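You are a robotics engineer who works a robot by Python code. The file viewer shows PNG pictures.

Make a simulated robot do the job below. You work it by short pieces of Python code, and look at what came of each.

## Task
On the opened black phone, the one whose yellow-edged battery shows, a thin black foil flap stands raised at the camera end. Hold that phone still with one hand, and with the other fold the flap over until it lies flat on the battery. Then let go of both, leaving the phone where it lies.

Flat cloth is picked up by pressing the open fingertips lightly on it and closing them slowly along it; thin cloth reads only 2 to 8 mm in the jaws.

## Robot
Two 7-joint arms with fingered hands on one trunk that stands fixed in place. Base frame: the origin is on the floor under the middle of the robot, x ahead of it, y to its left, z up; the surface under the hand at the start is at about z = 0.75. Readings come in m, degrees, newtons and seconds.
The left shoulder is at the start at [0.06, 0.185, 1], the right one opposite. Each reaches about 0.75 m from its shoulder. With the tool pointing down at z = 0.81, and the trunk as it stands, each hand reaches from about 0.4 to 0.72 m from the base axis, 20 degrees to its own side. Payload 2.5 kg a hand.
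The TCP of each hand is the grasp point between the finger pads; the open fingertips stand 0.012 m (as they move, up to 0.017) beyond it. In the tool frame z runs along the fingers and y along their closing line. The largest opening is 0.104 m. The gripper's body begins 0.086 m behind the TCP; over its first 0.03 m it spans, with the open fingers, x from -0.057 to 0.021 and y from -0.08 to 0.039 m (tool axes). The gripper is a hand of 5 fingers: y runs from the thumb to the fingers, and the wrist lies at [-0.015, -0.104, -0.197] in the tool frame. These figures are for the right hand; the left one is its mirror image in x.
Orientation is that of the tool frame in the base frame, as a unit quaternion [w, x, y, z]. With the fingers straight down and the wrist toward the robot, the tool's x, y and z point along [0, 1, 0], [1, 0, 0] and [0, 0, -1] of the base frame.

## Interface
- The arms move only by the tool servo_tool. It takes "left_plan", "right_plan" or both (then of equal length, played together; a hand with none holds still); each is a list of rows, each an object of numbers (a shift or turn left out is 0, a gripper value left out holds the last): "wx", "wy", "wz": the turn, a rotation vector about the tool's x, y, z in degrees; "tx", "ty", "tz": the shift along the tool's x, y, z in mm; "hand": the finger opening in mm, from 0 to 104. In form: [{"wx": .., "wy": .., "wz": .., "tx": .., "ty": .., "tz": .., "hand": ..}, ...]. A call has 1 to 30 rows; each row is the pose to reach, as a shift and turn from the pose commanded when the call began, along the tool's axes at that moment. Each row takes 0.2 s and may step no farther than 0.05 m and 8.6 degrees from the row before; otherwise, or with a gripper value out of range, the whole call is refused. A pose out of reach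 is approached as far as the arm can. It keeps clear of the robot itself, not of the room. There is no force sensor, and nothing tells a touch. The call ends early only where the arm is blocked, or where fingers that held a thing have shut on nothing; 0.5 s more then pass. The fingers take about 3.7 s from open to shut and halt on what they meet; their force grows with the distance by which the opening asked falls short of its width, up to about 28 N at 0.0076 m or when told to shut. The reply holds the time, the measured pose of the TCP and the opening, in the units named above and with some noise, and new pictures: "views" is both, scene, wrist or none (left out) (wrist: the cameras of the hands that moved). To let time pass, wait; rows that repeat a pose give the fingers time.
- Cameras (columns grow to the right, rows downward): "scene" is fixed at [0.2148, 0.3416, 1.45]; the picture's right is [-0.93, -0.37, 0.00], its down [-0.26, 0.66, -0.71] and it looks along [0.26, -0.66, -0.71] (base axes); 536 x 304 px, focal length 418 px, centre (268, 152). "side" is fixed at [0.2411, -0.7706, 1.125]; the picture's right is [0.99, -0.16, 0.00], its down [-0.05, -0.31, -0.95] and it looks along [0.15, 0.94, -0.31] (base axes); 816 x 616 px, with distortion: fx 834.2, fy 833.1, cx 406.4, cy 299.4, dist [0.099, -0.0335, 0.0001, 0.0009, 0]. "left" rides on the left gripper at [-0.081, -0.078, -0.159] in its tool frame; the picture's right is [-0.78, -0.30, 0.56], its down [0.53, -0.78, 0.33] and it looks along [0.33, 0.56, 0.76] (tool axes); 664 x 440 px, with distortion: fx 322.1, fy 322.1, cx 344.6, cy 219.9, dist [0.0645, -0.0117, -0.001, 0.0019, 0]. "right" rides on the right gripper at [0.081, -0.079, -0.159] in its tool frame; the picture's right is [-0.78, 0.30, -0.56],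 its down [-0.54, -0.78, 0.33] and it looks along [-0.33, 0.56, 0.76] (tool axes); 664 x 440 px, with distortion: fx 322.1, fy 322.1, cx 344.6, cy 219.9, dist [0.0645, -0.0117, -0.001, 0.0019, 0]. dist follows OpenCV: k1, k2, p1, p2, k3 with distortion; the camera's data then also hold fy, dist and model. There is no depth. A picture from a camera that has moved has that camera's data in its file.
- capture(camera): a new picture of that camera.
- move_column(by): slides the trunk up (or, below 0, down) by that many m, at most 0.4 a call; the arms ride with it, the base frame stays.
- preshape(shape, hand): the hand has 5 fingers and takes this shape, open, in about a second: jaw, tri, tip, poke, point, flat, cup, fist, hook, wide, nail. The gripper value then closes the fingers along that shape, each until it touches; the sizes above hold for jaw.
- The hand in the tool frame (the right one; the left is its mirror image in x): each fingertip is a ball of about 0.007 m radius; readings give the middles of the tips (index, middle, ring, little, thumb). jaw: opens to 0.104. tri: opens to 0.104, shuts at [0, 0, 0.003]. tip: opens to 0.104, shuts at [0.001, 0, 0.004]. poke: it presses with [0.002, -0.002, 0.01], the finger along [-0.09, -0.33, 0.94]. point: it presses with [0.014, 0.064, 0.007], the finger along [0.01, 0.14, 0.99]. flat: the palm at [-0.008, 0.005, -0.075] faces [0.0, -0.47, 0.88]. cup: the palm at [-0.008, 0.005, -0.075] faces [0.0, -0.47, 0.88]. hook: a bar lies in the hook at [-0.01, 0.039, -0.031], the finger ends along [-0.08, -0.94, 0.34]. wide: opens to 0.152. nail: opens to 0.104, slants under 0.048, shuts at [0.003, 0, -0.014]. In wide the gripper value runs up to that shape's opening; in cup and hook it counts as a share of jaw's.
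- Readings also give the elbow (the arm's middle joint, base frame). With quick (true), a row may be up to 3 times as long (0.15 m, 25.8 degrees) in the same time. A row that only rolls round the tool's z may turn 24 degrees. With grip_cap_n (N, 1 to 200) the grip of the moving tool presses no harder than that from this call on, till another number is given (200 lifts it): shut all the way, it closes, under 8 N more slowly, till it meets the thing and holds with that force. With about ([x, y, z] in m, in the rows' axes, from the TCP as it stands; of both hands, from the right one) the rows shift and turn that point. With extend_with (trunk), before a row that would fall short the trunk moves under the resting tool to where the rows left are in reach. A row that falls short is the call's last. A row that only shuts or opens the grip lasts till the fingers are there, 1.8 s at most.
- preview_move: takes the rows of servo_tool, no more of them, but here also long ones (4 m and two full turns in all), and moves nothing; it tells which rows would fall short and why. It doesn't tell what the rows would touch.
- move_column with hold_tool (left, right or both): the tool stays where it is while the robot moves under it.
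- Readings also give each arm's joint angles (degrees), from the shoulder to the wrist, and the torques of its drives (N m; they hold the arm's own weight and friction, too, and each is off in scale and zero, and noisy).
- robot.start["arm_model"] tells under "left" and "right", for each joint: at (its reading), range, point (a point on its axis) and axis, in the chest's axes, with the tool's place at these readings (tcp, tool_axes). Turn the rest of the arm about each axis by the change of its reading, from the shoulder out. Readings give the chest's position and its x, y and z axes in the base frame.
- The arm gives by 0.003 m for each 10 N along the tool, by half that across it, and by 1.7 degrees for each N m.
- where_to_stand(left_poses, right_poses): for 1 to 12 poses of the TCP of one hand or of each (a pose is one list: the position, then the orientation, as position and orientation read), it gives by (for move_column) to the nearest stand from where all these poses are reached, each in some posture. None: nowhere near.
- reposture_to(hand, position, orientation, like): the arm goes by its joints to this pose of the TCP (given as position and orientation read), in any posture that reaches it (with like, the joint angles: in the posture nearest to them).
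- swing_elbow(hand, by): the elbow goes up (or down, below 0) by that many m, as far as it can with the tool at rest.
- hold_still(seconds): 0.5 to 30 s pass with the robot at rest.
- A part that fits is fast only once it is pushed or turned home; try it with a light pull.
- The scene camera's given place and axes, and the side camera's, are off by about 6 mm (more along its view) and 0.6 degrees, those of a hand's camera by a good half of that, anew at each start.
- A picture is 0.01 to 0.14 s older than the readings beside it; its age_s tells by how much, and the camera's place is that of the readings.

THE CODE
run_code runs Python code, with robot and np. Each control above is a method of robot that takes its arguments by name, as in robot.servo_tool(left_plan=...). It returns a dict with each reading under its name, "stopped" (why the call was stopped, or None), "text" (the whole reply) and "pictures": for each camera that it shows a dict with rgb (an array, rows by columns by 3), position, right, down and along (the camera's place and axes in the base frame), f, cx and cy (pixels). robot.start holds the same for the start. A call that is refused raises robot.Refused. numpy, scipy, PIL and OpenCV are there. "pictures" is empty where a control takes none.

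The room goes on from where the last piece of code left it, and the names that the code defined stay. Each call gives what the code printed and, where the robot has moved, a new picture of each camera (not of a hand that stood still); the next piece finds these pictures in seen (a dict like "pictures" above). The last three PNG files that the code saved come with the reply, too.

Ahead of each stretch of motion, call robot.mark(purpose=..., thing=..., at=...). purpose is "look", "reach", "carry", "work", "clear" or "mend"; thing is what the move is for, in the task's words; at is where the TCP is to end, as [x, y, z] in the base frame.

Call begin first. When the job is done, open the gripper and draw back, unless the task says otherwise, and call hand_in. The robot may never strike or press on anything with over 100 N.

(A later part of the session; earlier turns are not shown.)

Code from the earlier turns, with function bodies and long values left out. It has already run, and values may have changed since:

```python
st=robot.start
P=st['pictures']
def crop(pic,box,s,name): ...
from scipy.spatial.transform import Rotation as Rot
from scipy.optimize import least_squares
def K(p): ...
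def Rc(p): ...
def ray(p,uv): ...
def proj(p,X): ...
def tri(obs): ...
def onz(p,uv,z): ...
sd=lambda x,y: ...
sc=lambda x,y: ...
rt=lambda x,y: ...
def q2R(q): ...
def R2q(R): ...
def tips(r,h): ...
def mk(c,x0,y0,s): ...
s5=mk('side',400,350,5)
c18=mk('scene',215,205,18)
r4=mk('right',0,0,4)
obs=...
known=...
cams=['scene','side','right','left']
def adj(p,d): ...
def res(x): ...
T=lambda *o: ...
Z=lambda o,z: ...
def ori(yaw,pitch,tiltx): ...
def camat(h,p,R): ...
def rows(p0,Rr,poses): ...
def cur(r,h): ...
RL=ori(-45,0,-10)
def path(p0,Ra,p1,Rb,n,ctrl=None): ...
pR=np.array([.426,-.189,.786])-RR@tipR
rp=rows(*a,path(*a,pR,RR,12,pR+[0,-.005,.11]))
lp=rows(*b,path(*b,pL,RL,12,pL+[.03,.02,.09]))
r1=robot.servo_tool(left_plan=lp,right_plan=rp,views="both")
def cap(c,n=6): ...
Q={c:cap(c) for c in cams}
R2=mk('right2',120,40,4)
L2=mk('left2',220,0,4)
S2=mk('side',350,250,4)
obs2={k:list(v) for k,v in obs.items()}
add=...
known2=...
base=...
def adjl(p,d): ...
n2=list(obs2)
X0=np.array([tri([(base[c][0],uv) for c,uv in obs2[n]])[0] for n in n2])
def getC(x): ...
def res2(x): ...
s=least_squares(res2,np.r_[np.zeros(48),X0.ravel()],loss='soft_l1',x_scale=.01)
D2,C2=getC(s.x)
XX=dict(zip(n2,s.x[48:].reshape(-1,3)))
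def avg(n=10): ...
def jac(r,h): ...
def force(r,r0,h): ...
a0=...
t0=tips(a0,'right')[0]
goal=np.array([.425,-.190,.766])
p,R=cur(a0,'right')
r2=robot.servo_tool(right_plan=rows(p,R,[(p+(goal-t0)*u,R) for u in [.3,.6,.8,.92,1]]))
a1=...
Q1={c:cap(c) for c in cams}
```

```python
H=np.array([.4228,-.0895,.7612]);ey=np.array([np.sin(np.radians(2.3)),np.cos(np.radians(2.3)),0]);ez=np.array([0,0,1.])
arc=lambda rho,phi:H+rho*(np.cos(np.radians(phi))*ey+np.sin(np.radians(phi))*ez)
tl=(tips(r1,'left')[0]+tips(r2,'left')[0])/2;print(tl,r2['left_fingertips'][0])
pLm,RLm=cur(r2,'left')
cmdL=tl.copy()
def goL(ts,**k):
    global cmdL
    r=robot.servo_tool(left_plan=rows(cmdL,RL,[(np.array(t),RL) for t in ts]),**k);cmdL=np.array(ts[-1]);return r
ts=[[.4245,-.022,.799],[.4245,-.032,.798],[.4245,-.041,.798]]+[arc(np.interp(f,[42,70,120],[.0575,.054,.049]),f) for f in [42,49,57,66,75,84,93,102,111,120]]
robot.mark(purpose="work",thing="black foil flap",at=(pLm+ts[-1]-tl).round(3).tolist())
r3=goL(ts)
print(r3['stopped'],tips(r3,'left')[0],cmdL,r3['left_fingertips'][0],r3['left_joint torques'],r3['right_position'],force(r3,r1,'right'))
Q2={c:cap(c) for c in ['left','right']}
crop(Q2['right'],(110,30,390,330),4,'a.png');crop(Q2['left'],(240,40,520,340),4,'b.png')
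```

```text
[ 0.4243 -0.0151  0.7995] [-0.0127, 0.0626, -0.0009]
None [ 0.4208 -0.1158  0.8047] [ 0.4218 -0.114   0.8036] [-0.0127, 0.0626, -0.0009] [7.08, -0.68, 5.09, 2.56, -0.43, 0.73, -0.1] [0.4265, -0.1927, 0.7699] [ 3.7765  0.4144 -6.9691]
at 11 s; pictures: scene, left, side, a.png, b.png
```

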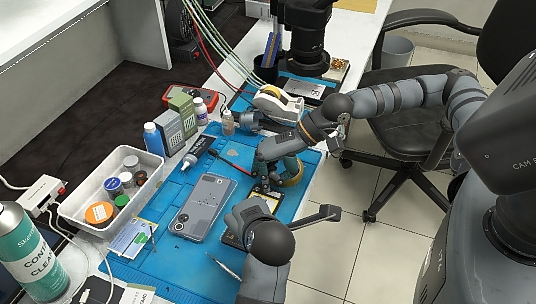

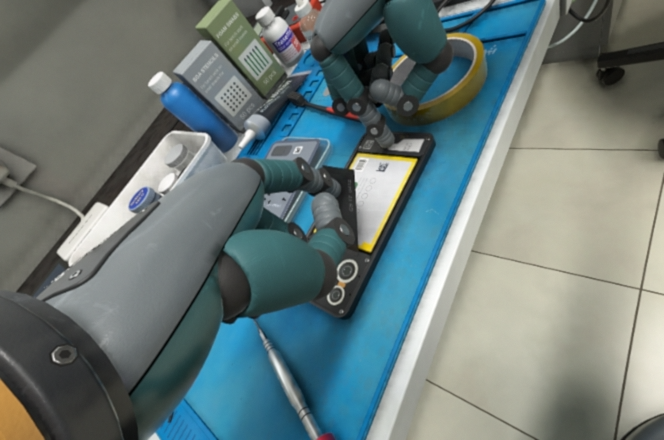

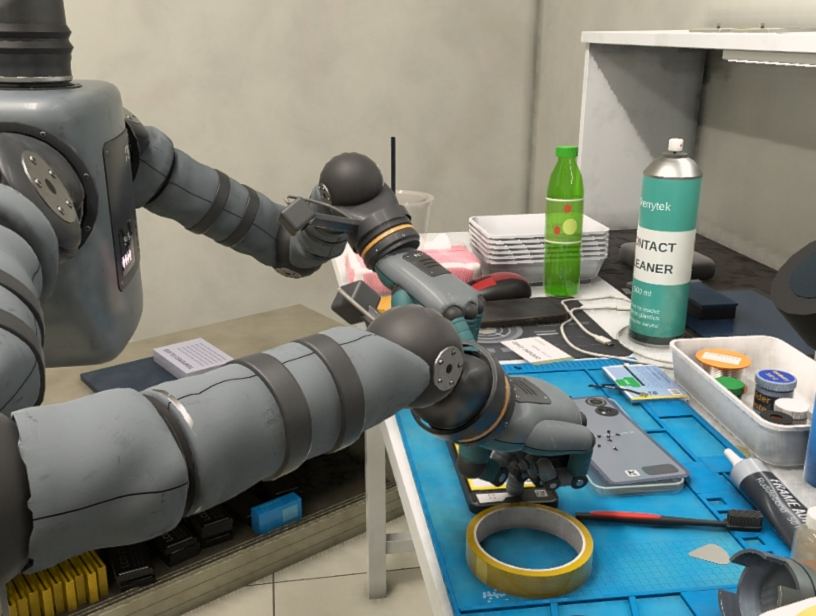

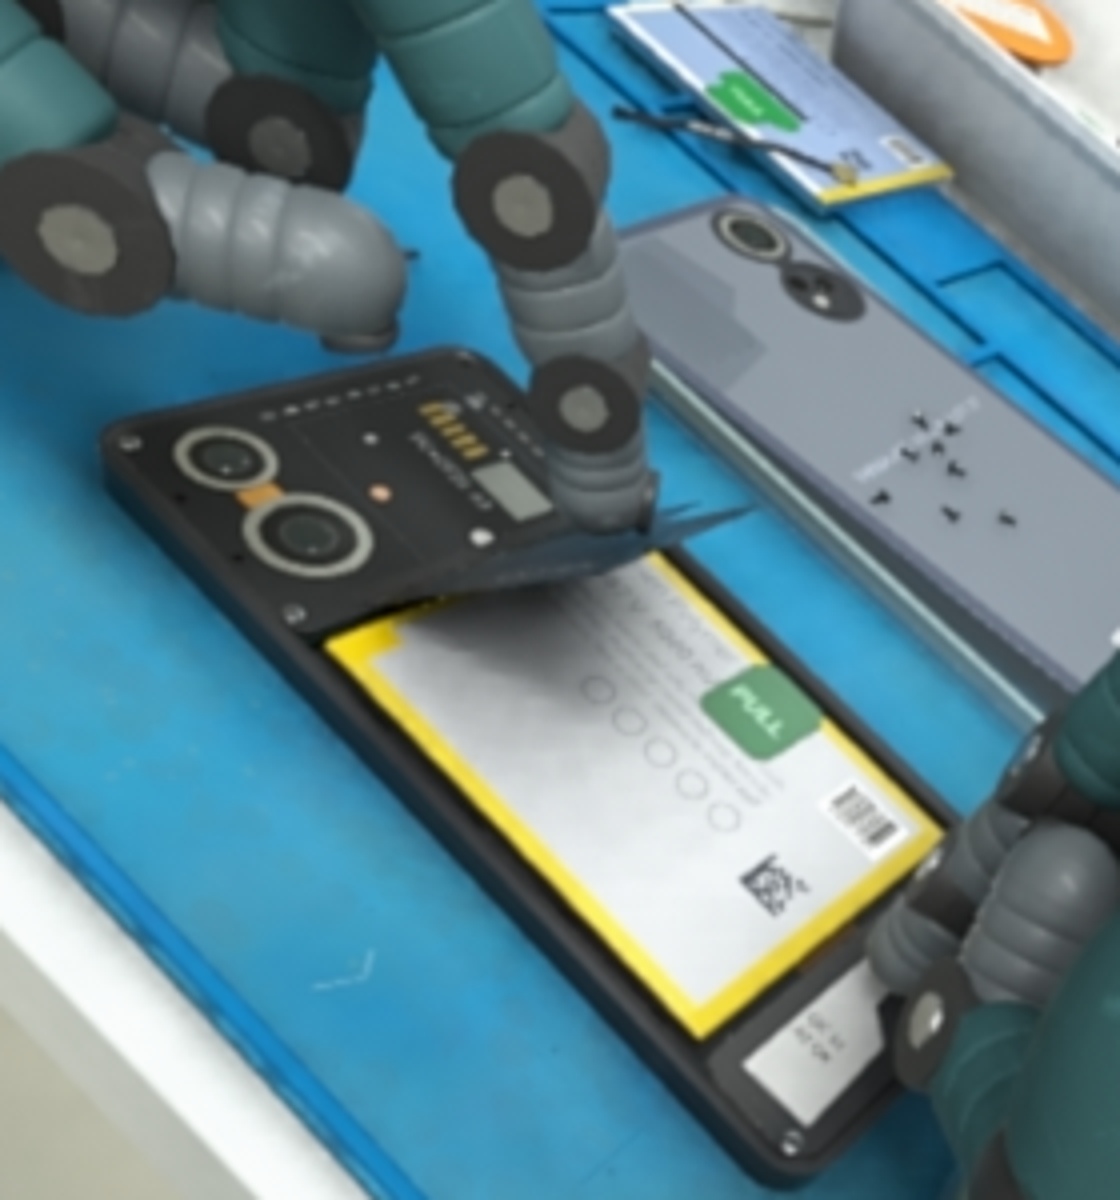

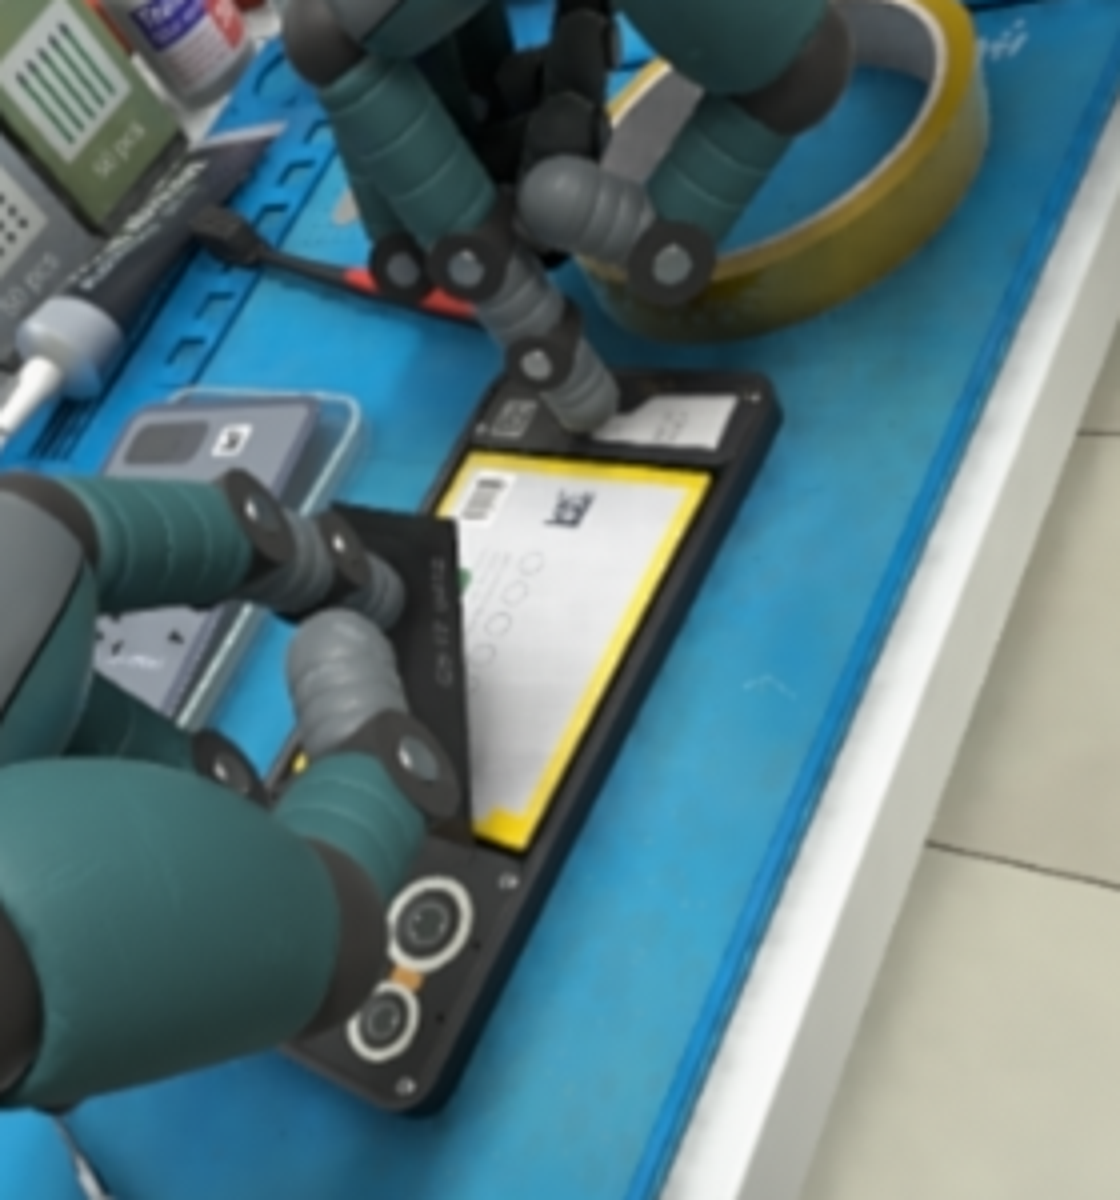

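```python
ts=[arc(np.interp(f,[120,170],[.049,.043]),f) for f in [127,136,145,154,161,167,171,174.5]]
print(ts[-1])
robot.mark(purpose="work",thing="black foil flap",at=(pLm+ts[-1]-tl).round(3).tolist())
r4=goL(ts)
print(r4['stopped'],tips(r4,'left')[0],cmdL,r4['left_fingertips'][0],r4['left_joint torques'],force(r4,r3,'left'),r4['right_position'],force(r4,r1,'right'))
Q3={c:cap(c) for c in ['left','right']}
crop(Q3['right'],(160,110,340,290),7,'a.png');crop(Q3['left'],(260,100,440,300),6,'b.png')
```

```text
[ 0.4211 -0.1323  0.7653]
None [ 0.4186 -0.1356  0.7663] [ 0.4211 -0.1323  0.7653] [-0.0142, 0.0625, -0.0006] [6.44, -0.91, 4.24, 3.12, -0.38, 0.49, -0.1] [-2.0771  0.4926 -0.3974] [0.427, -0.193, 0.7687] [ 4.4272  0.935  -7.3076]
at 13 s; pictures: scene, left, side, a.png, b.png
```

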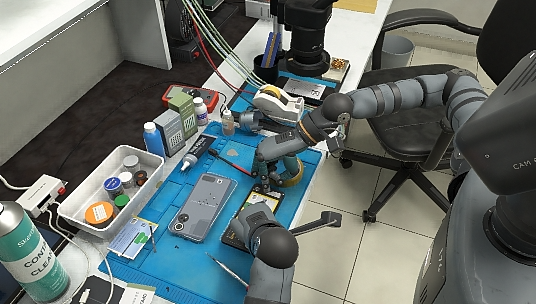

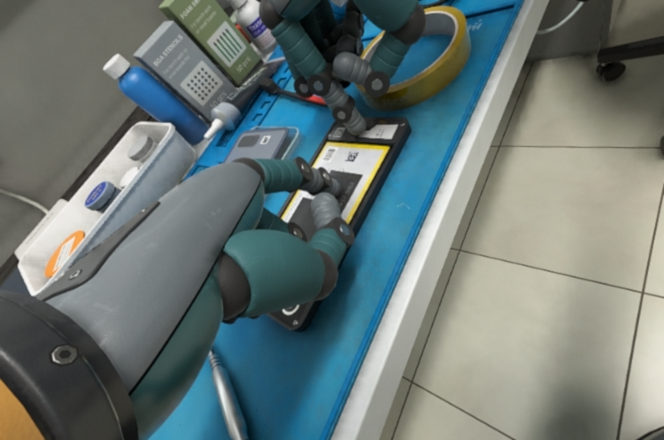

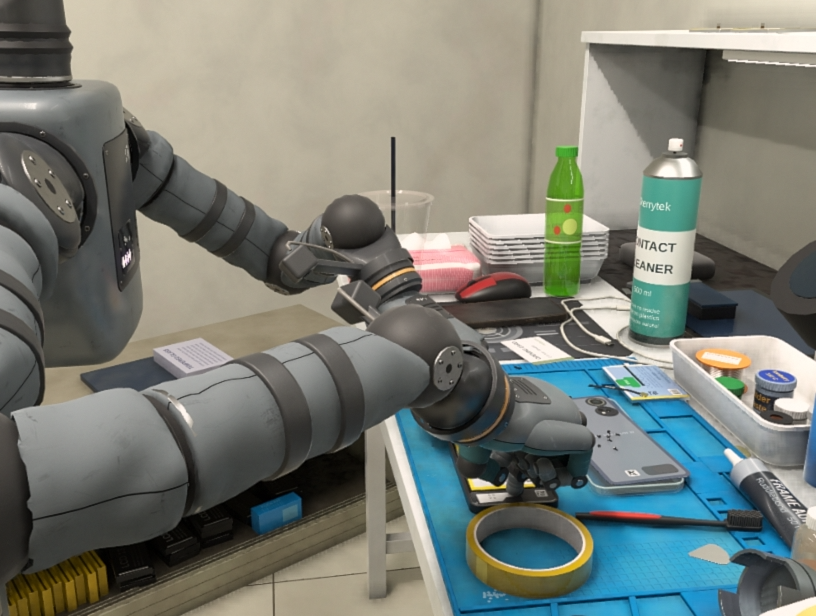

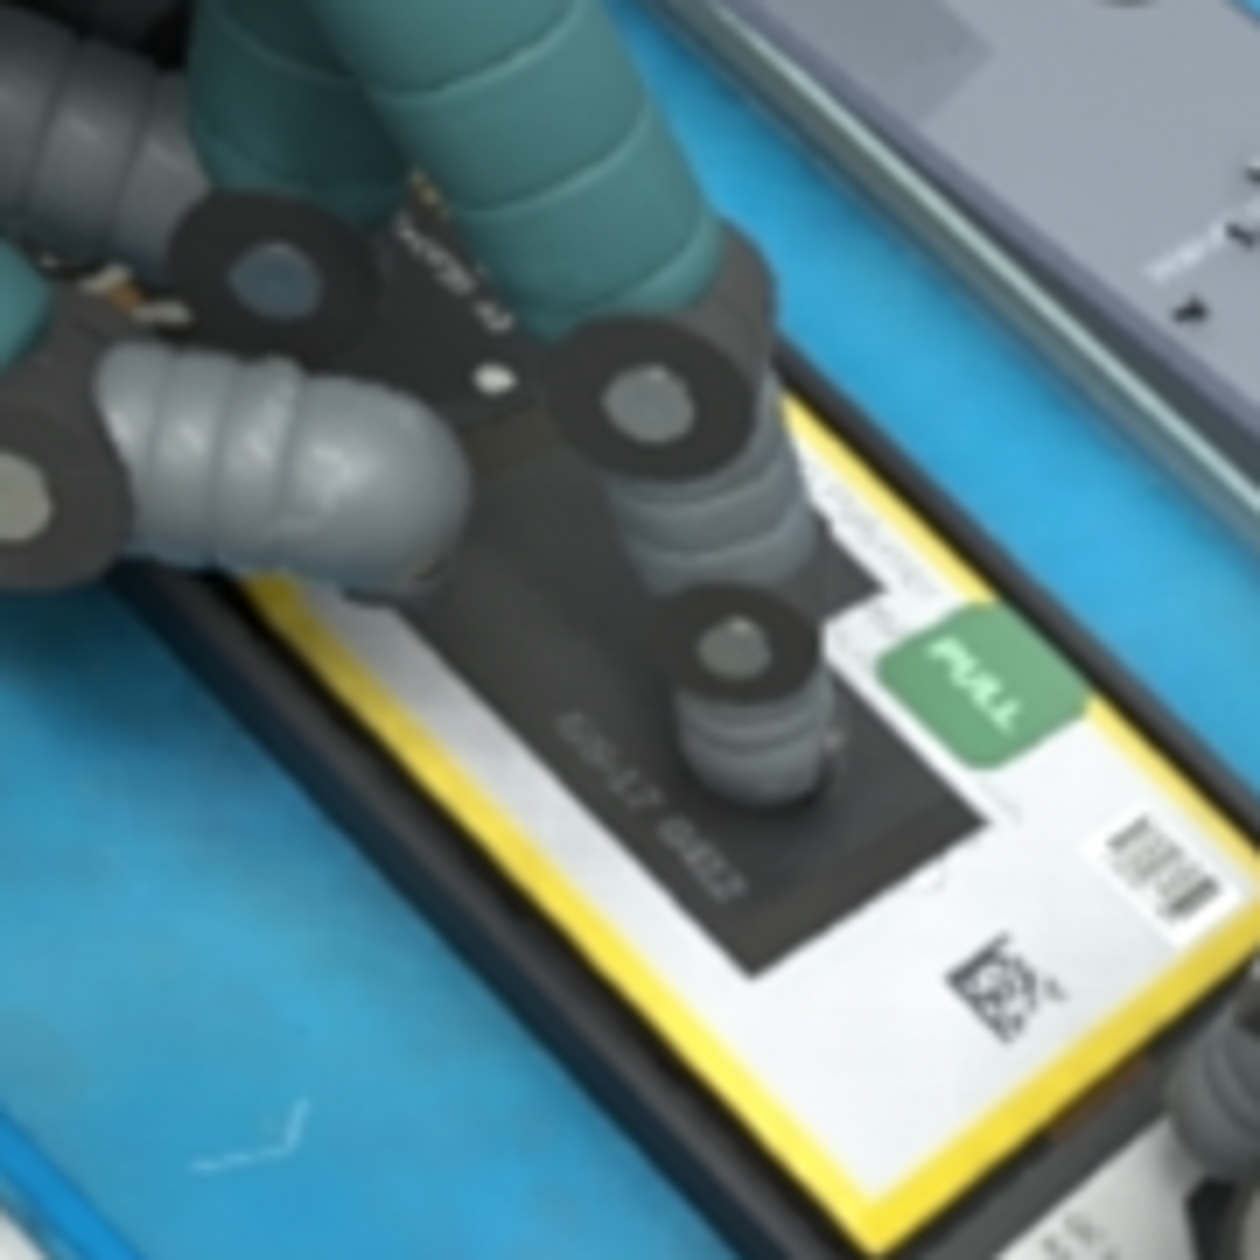

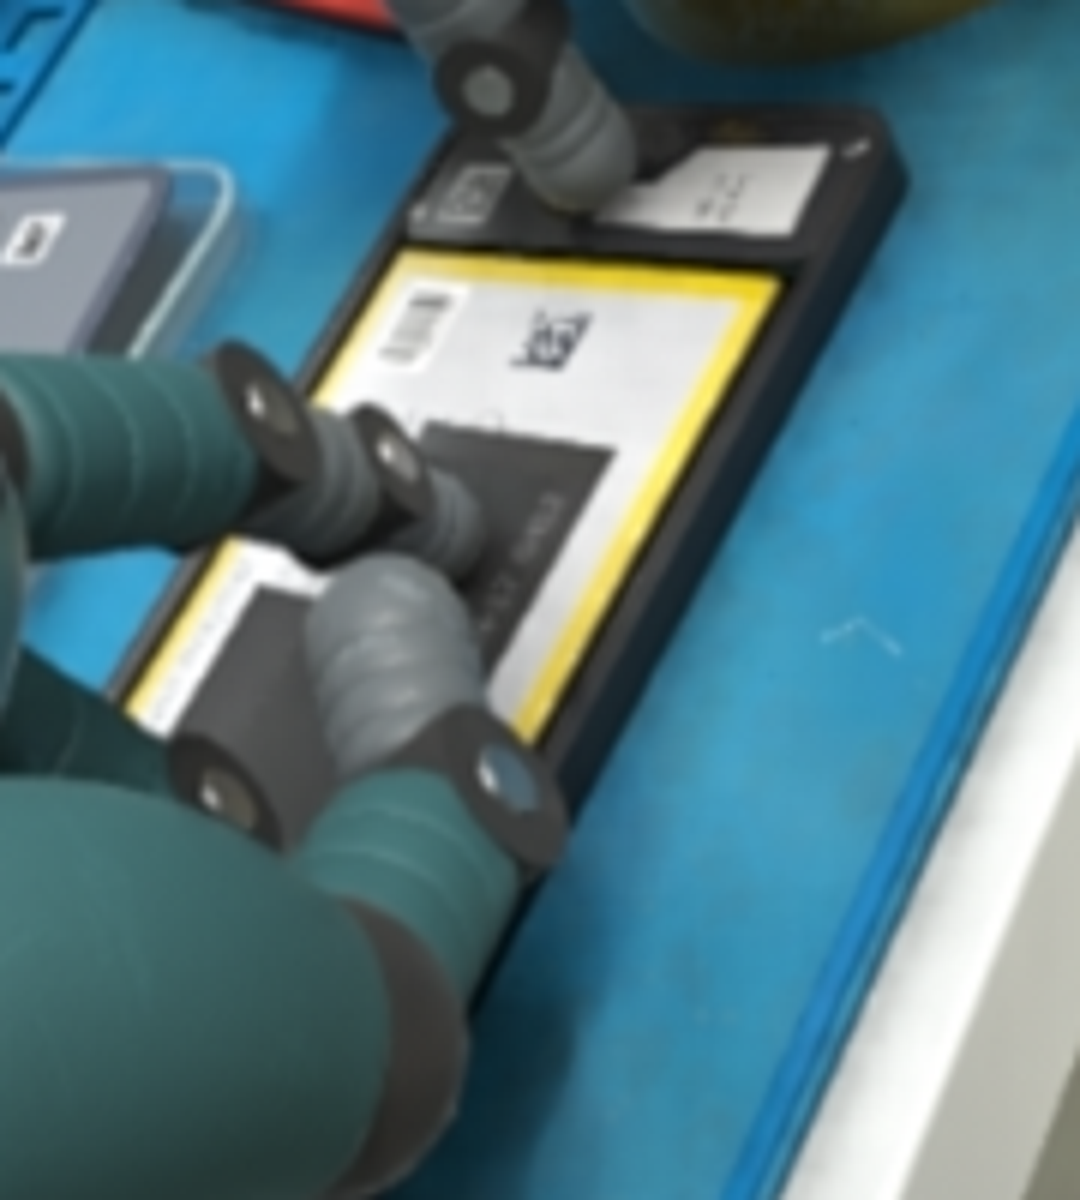

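```python
e=cmdL.copy()
ts=[e+d for d in np.array([[0,0,.003],[0,.001,.010],[0,.005,.021],[0,.012,.033],[0,.018,.040]])]
robot.mark(purpose="clear",thing="black foil flap",at=(pLm+ts[-1]-tl).round(3).tolist())
r5=goL(ts)
print(r5['stopped'],tips(r5,'left')[0],cmdL,r5['right_position'],force(r5,r1,'right'))
Q4={c:cap(c,10) for c in ['left','right']}
crop(Q4['right'],(170,130,340,290),7,'a.png');crop(Q4['left'],(290,100,450,290),6,'b.png')
```

```text
None [ 0.4187 -0.1152  0.8055] [ 0.4211 -0.1143  0.8053] [0.4272, -0.193, 0.7687] [ 2.4267 -0.1563 -6.1804]
at 15 s; pictures: scene, left, side, a.png, b.png
```

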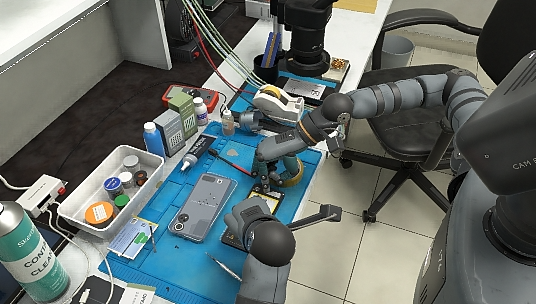

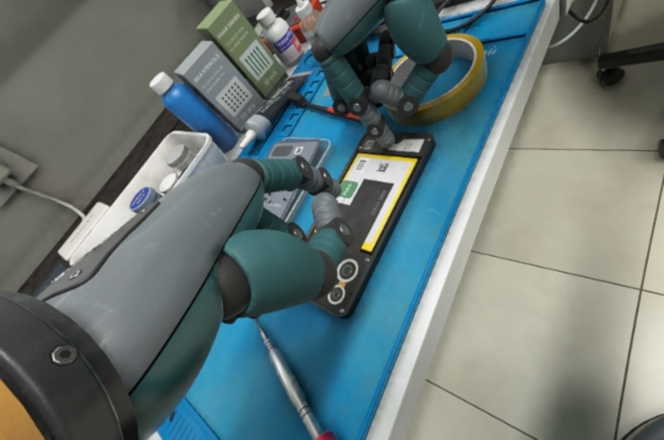

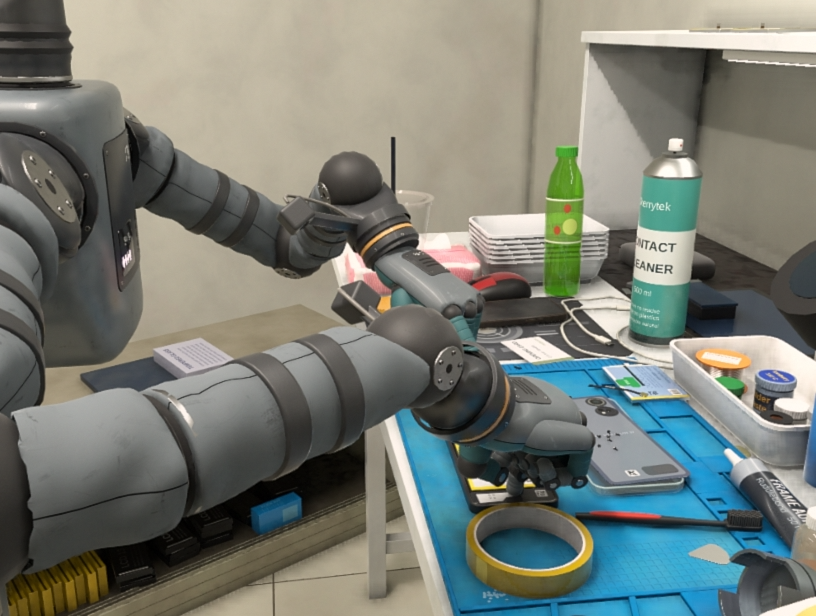

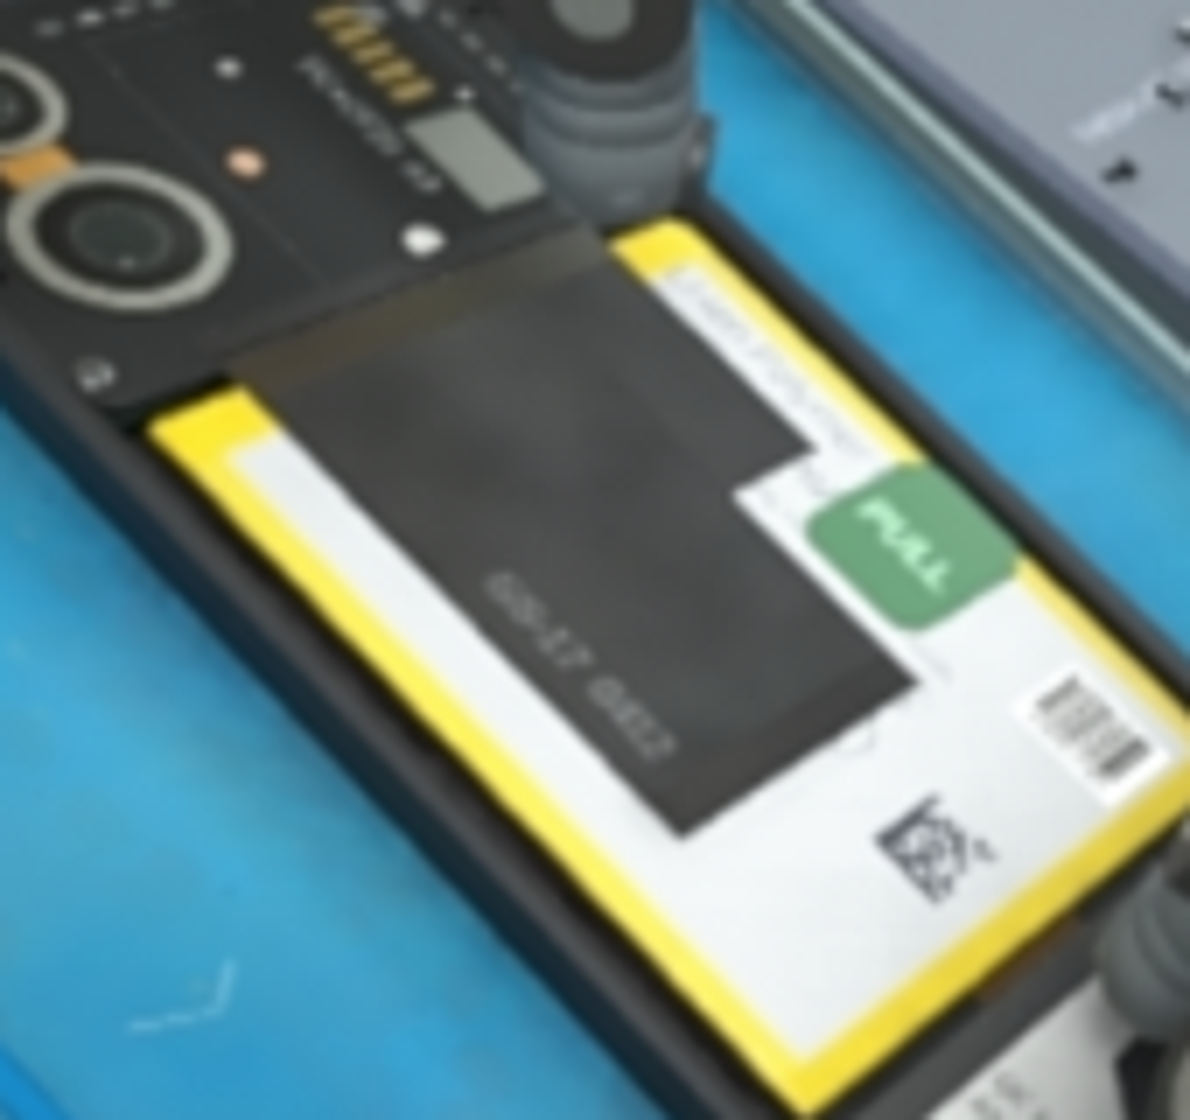

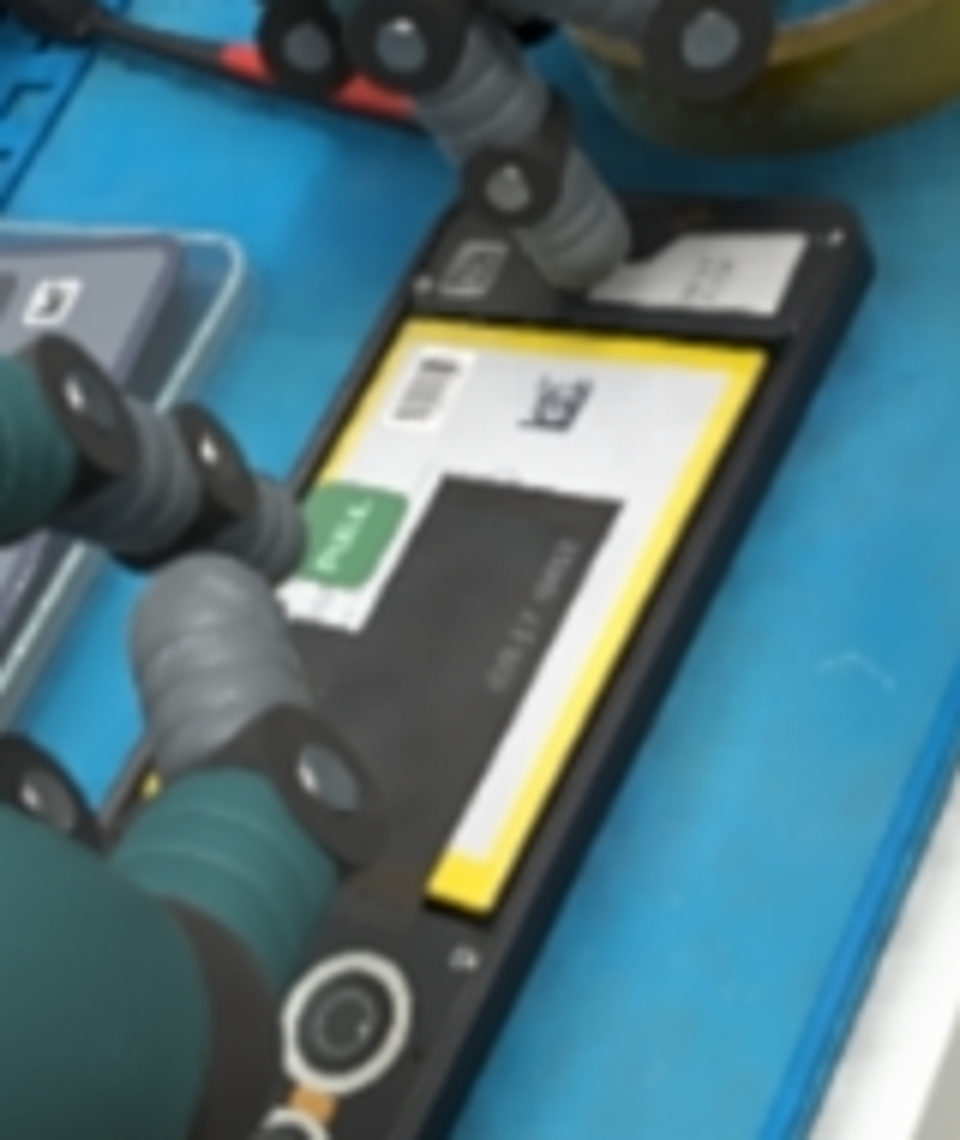

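```python
cr=adjl(Q4['right'],D2[2]);cl=adjl(Q4['left'],D2[3]);fr=mk('r',170,130,7);fl=mk('l',290,100,6)
for n,a,b in [('flap tip-',(681,840),(624,499)),('flap tip+',(922,682),(441,475)),('flap step',(733,493),(358,632)),('bat c-',(146,428),(490,913)),('bat b-',(806,1117),(770,349)),('bat qr',(932,848),(555,403))]:
    print(n,tri([(cr,fr(*a)[1]),(cl,fl(*b)[1])]))
print(XX['c-'],XX['b-'],XX['qr3'])
```

```text
flap tip- (array([ 0.4052, -0.1525,  0.7635]), [np.float64(0.5), np.float64(0.5)])
flap tip+ (array([ 0.4368, -0.1535,  0.7627]), [np.float64(0.6), np.float64(0.6)])
flap step (array([ 0.4374, -0.1266,  0.763 ]), [np.float64(0.8), np.float64(0.8)])
bat c- (array([ 0.3984, -0.0929,  0.762 ]), [np.float64(0.8), np.float64(0.8)])
bat b- (array([ 0.3946, -0.1779,  0.7634]), [np.float64(0.8), np.float64(0.8)])
bat qr (array([ 0.4233, -0.167 ,  0.7631]), [np.float64(0.5), np.float64(0.5)])
[ 0.3971 -0.0921  0.7607] [ 0.3939 -0.1775  0.761 ] [ 0.4223 -0.1665  0.7611]
at 15 s; pictures: none, as the robot has not moved
```

```python
a=cur(r5,'right');b=cur(r5,'left')
pRe=np.array([.43,-.25,.93]);pLe=np.array([.41,.04,.92])
rp=rows(*a,path(*a,pRe,a[1],10,a[0]+[0,0,.10]));lp=rows(*b,path(*b,pLe,b[1],10,b[0]+[0,.04,.07]))
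print(robot.preview_move(left_plan=lp,right_plan=rp)['text'])
robot.mark(purpose="clear",thing="opened black phone",at=pRe.tolist())
r6=robot.servo_tool(left_plan=lp,right_plan=rp)
print(r6['text'])
Q5={c:cap(c,8) for c in cams}
crop(Q5['side'],(400,350,620,540),5,'a.png');crop(Q5['scene'],(195,160,315,290),8,'b.png')
```

```text
every row is in reach
left fingertips at the last pose, as now bent (base frame): [[0.444, -0.013, 0.929], [0.412, 0.062, 0.974], [0.42, 0.075, 0.978], [0.429, 0.084, 0.98], [0.419, 0.01, 0.953]]
right fingertips at the last pose, as now bent (base frame): [[0.429, -0.247, 0.927], [0.426, -0.273, 0.971], [0.429, -0.29, 0.974], [0.433, -0.303, 0.978], [0.42, -0.258, 0.969]]
clock: 17.2
left_position: [0.4104, 0.0416, 0.9197]
left_orientation: [0.082, 0.92, 0.381, -0.032]
left_finger_gap: 0.096
left_shape: point
left_fingertips: [[-0.0145, 0.0613, -0.0006], [0.0103, -0.0068, -0.0579], [0.0245, -0.0106, -0.0634], [0.0376, -0.0091, -0.0677], [-0.0175, 0.0308, -0.0271]]
left_joint angles: [66.8, 35.8, -36.5, 119.0, 75.5, -90.3, 25.7]
left_joint torques: [8.17, -0.28, 4.7, 1.27, -0.33, 0.67, -0.06]
left_elbow: [0.2725, 0.3324, 0.9249]
right_position: [0.4301, -0.2497, 0.9293]
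right_orientation: [-0.046, 0.535, 0.831, 0.146]
right_finger_gap: 0.0002
right_shape: poke
right_fingertips: [[0.0015, -0.0014, 0.0037], [-0.0091, -0.0043, -0.0465], [-0.0249, -0.0067, -0.0547], [-0.0373, -0.0078, -0.0614], [0.0057, -0.0041, -0.0408]]
right_joint angles: [47.8, 79.8, -21.7, 111.6, 100.7, -67.7, 9.1]
right_joint torques: [7.2, 3.84, 4.12, -1.06, 0.21, 0.92, 0.15]
right_elbow: [0.1138, -0.4479, 0.9782]
left joints allow a turn about the tool's z of: [170.0, -180.0]
right joints allow a turn about the tool's z of: [190.0, -100.0]
trunk travel left (down, up): [-0.555, 0.295]
chest position: [0.0023, -0.0002, 1.0008]
chest axes: [[1.0, 0.0, -0.0032], [0.0, 1.0, 0.001], [0.0032, -0.001, 1.0]]
at 17 s; pictures: scene, right, left, side, a.png, b.png
```

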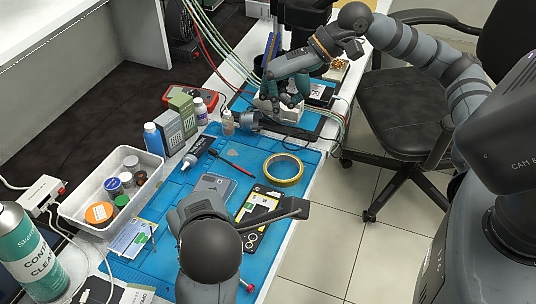

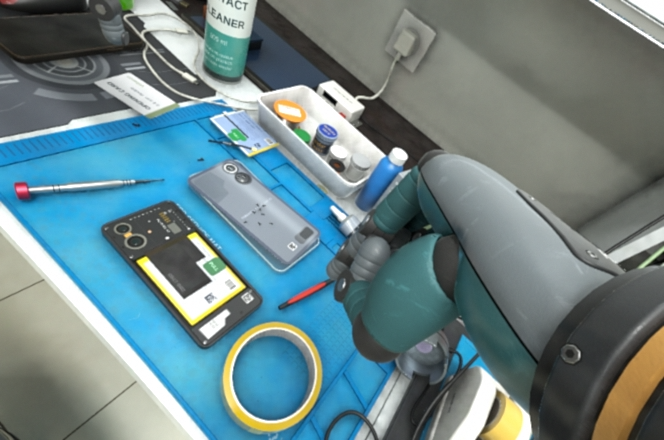

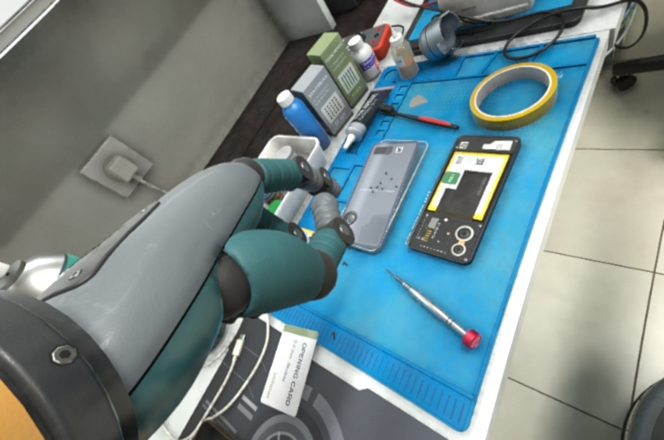

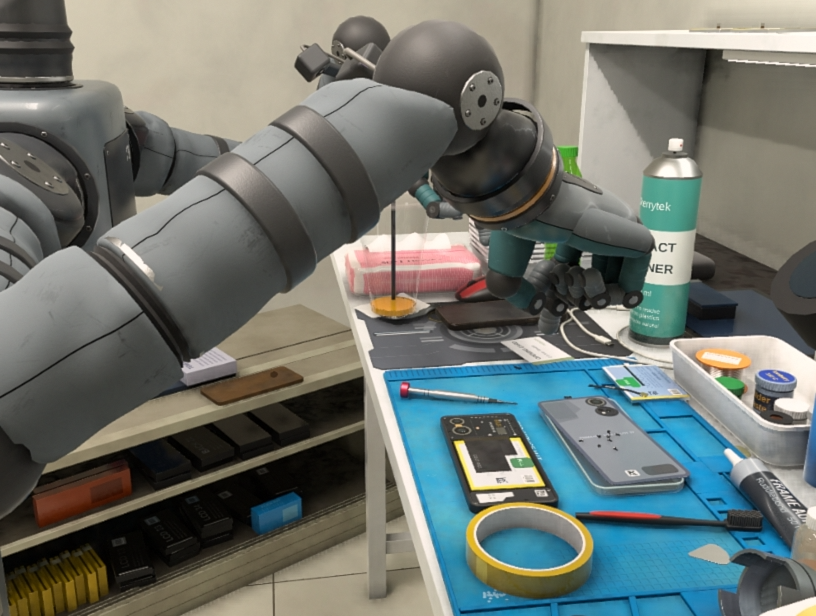

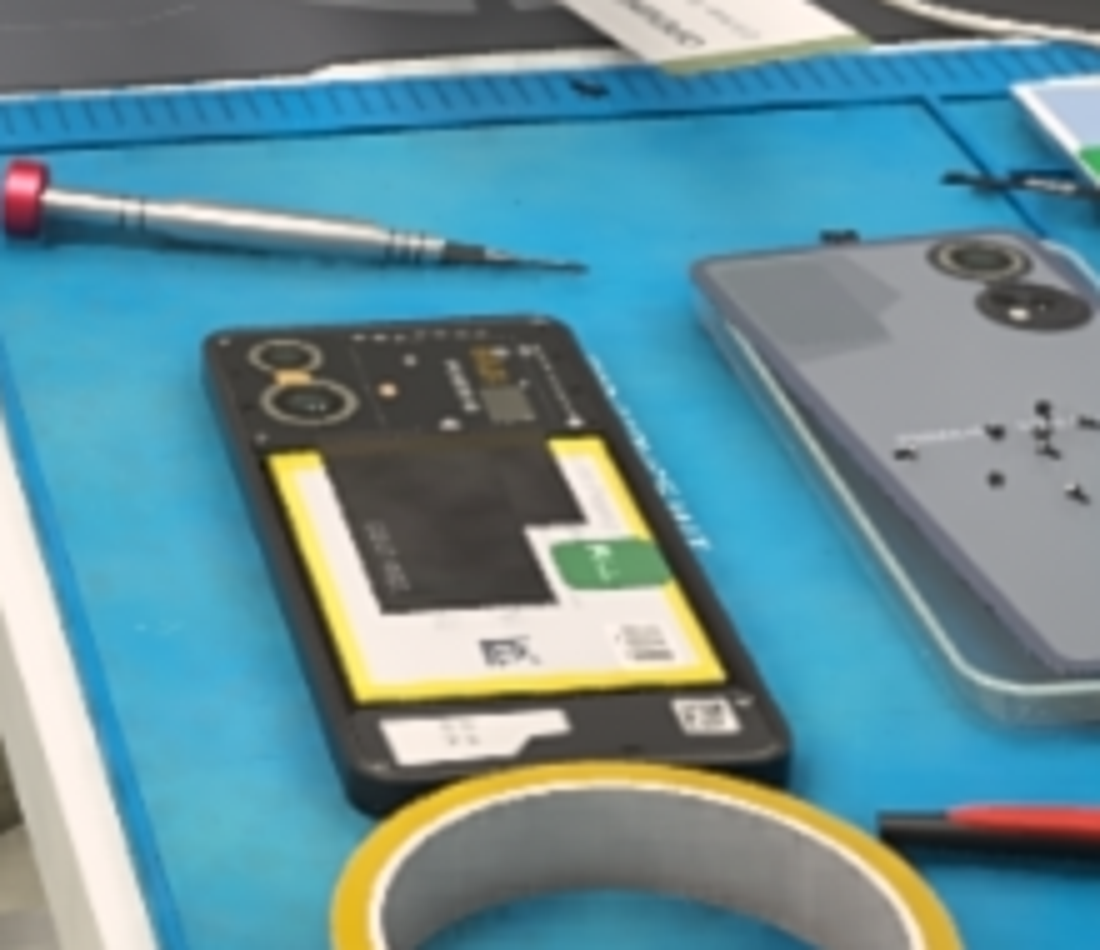

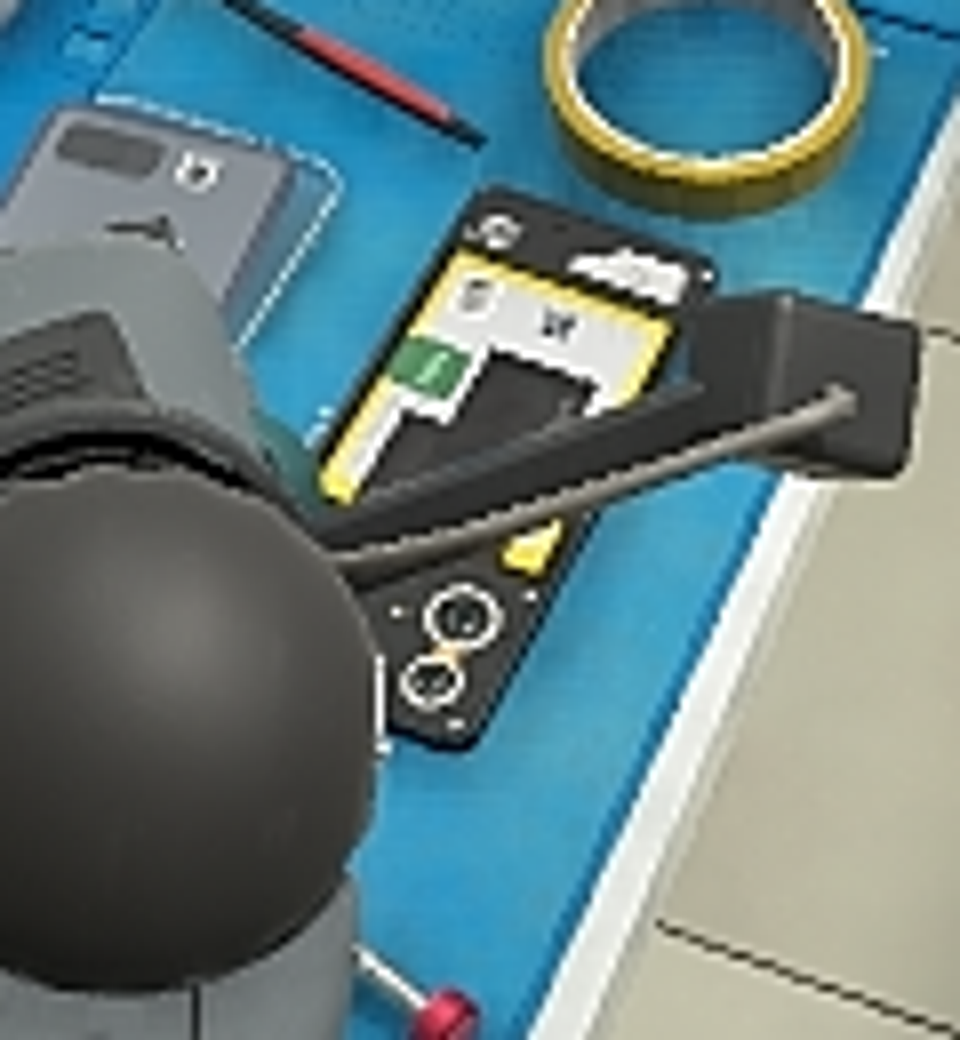

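Request:
hand_in()

```text
Handed in.
```

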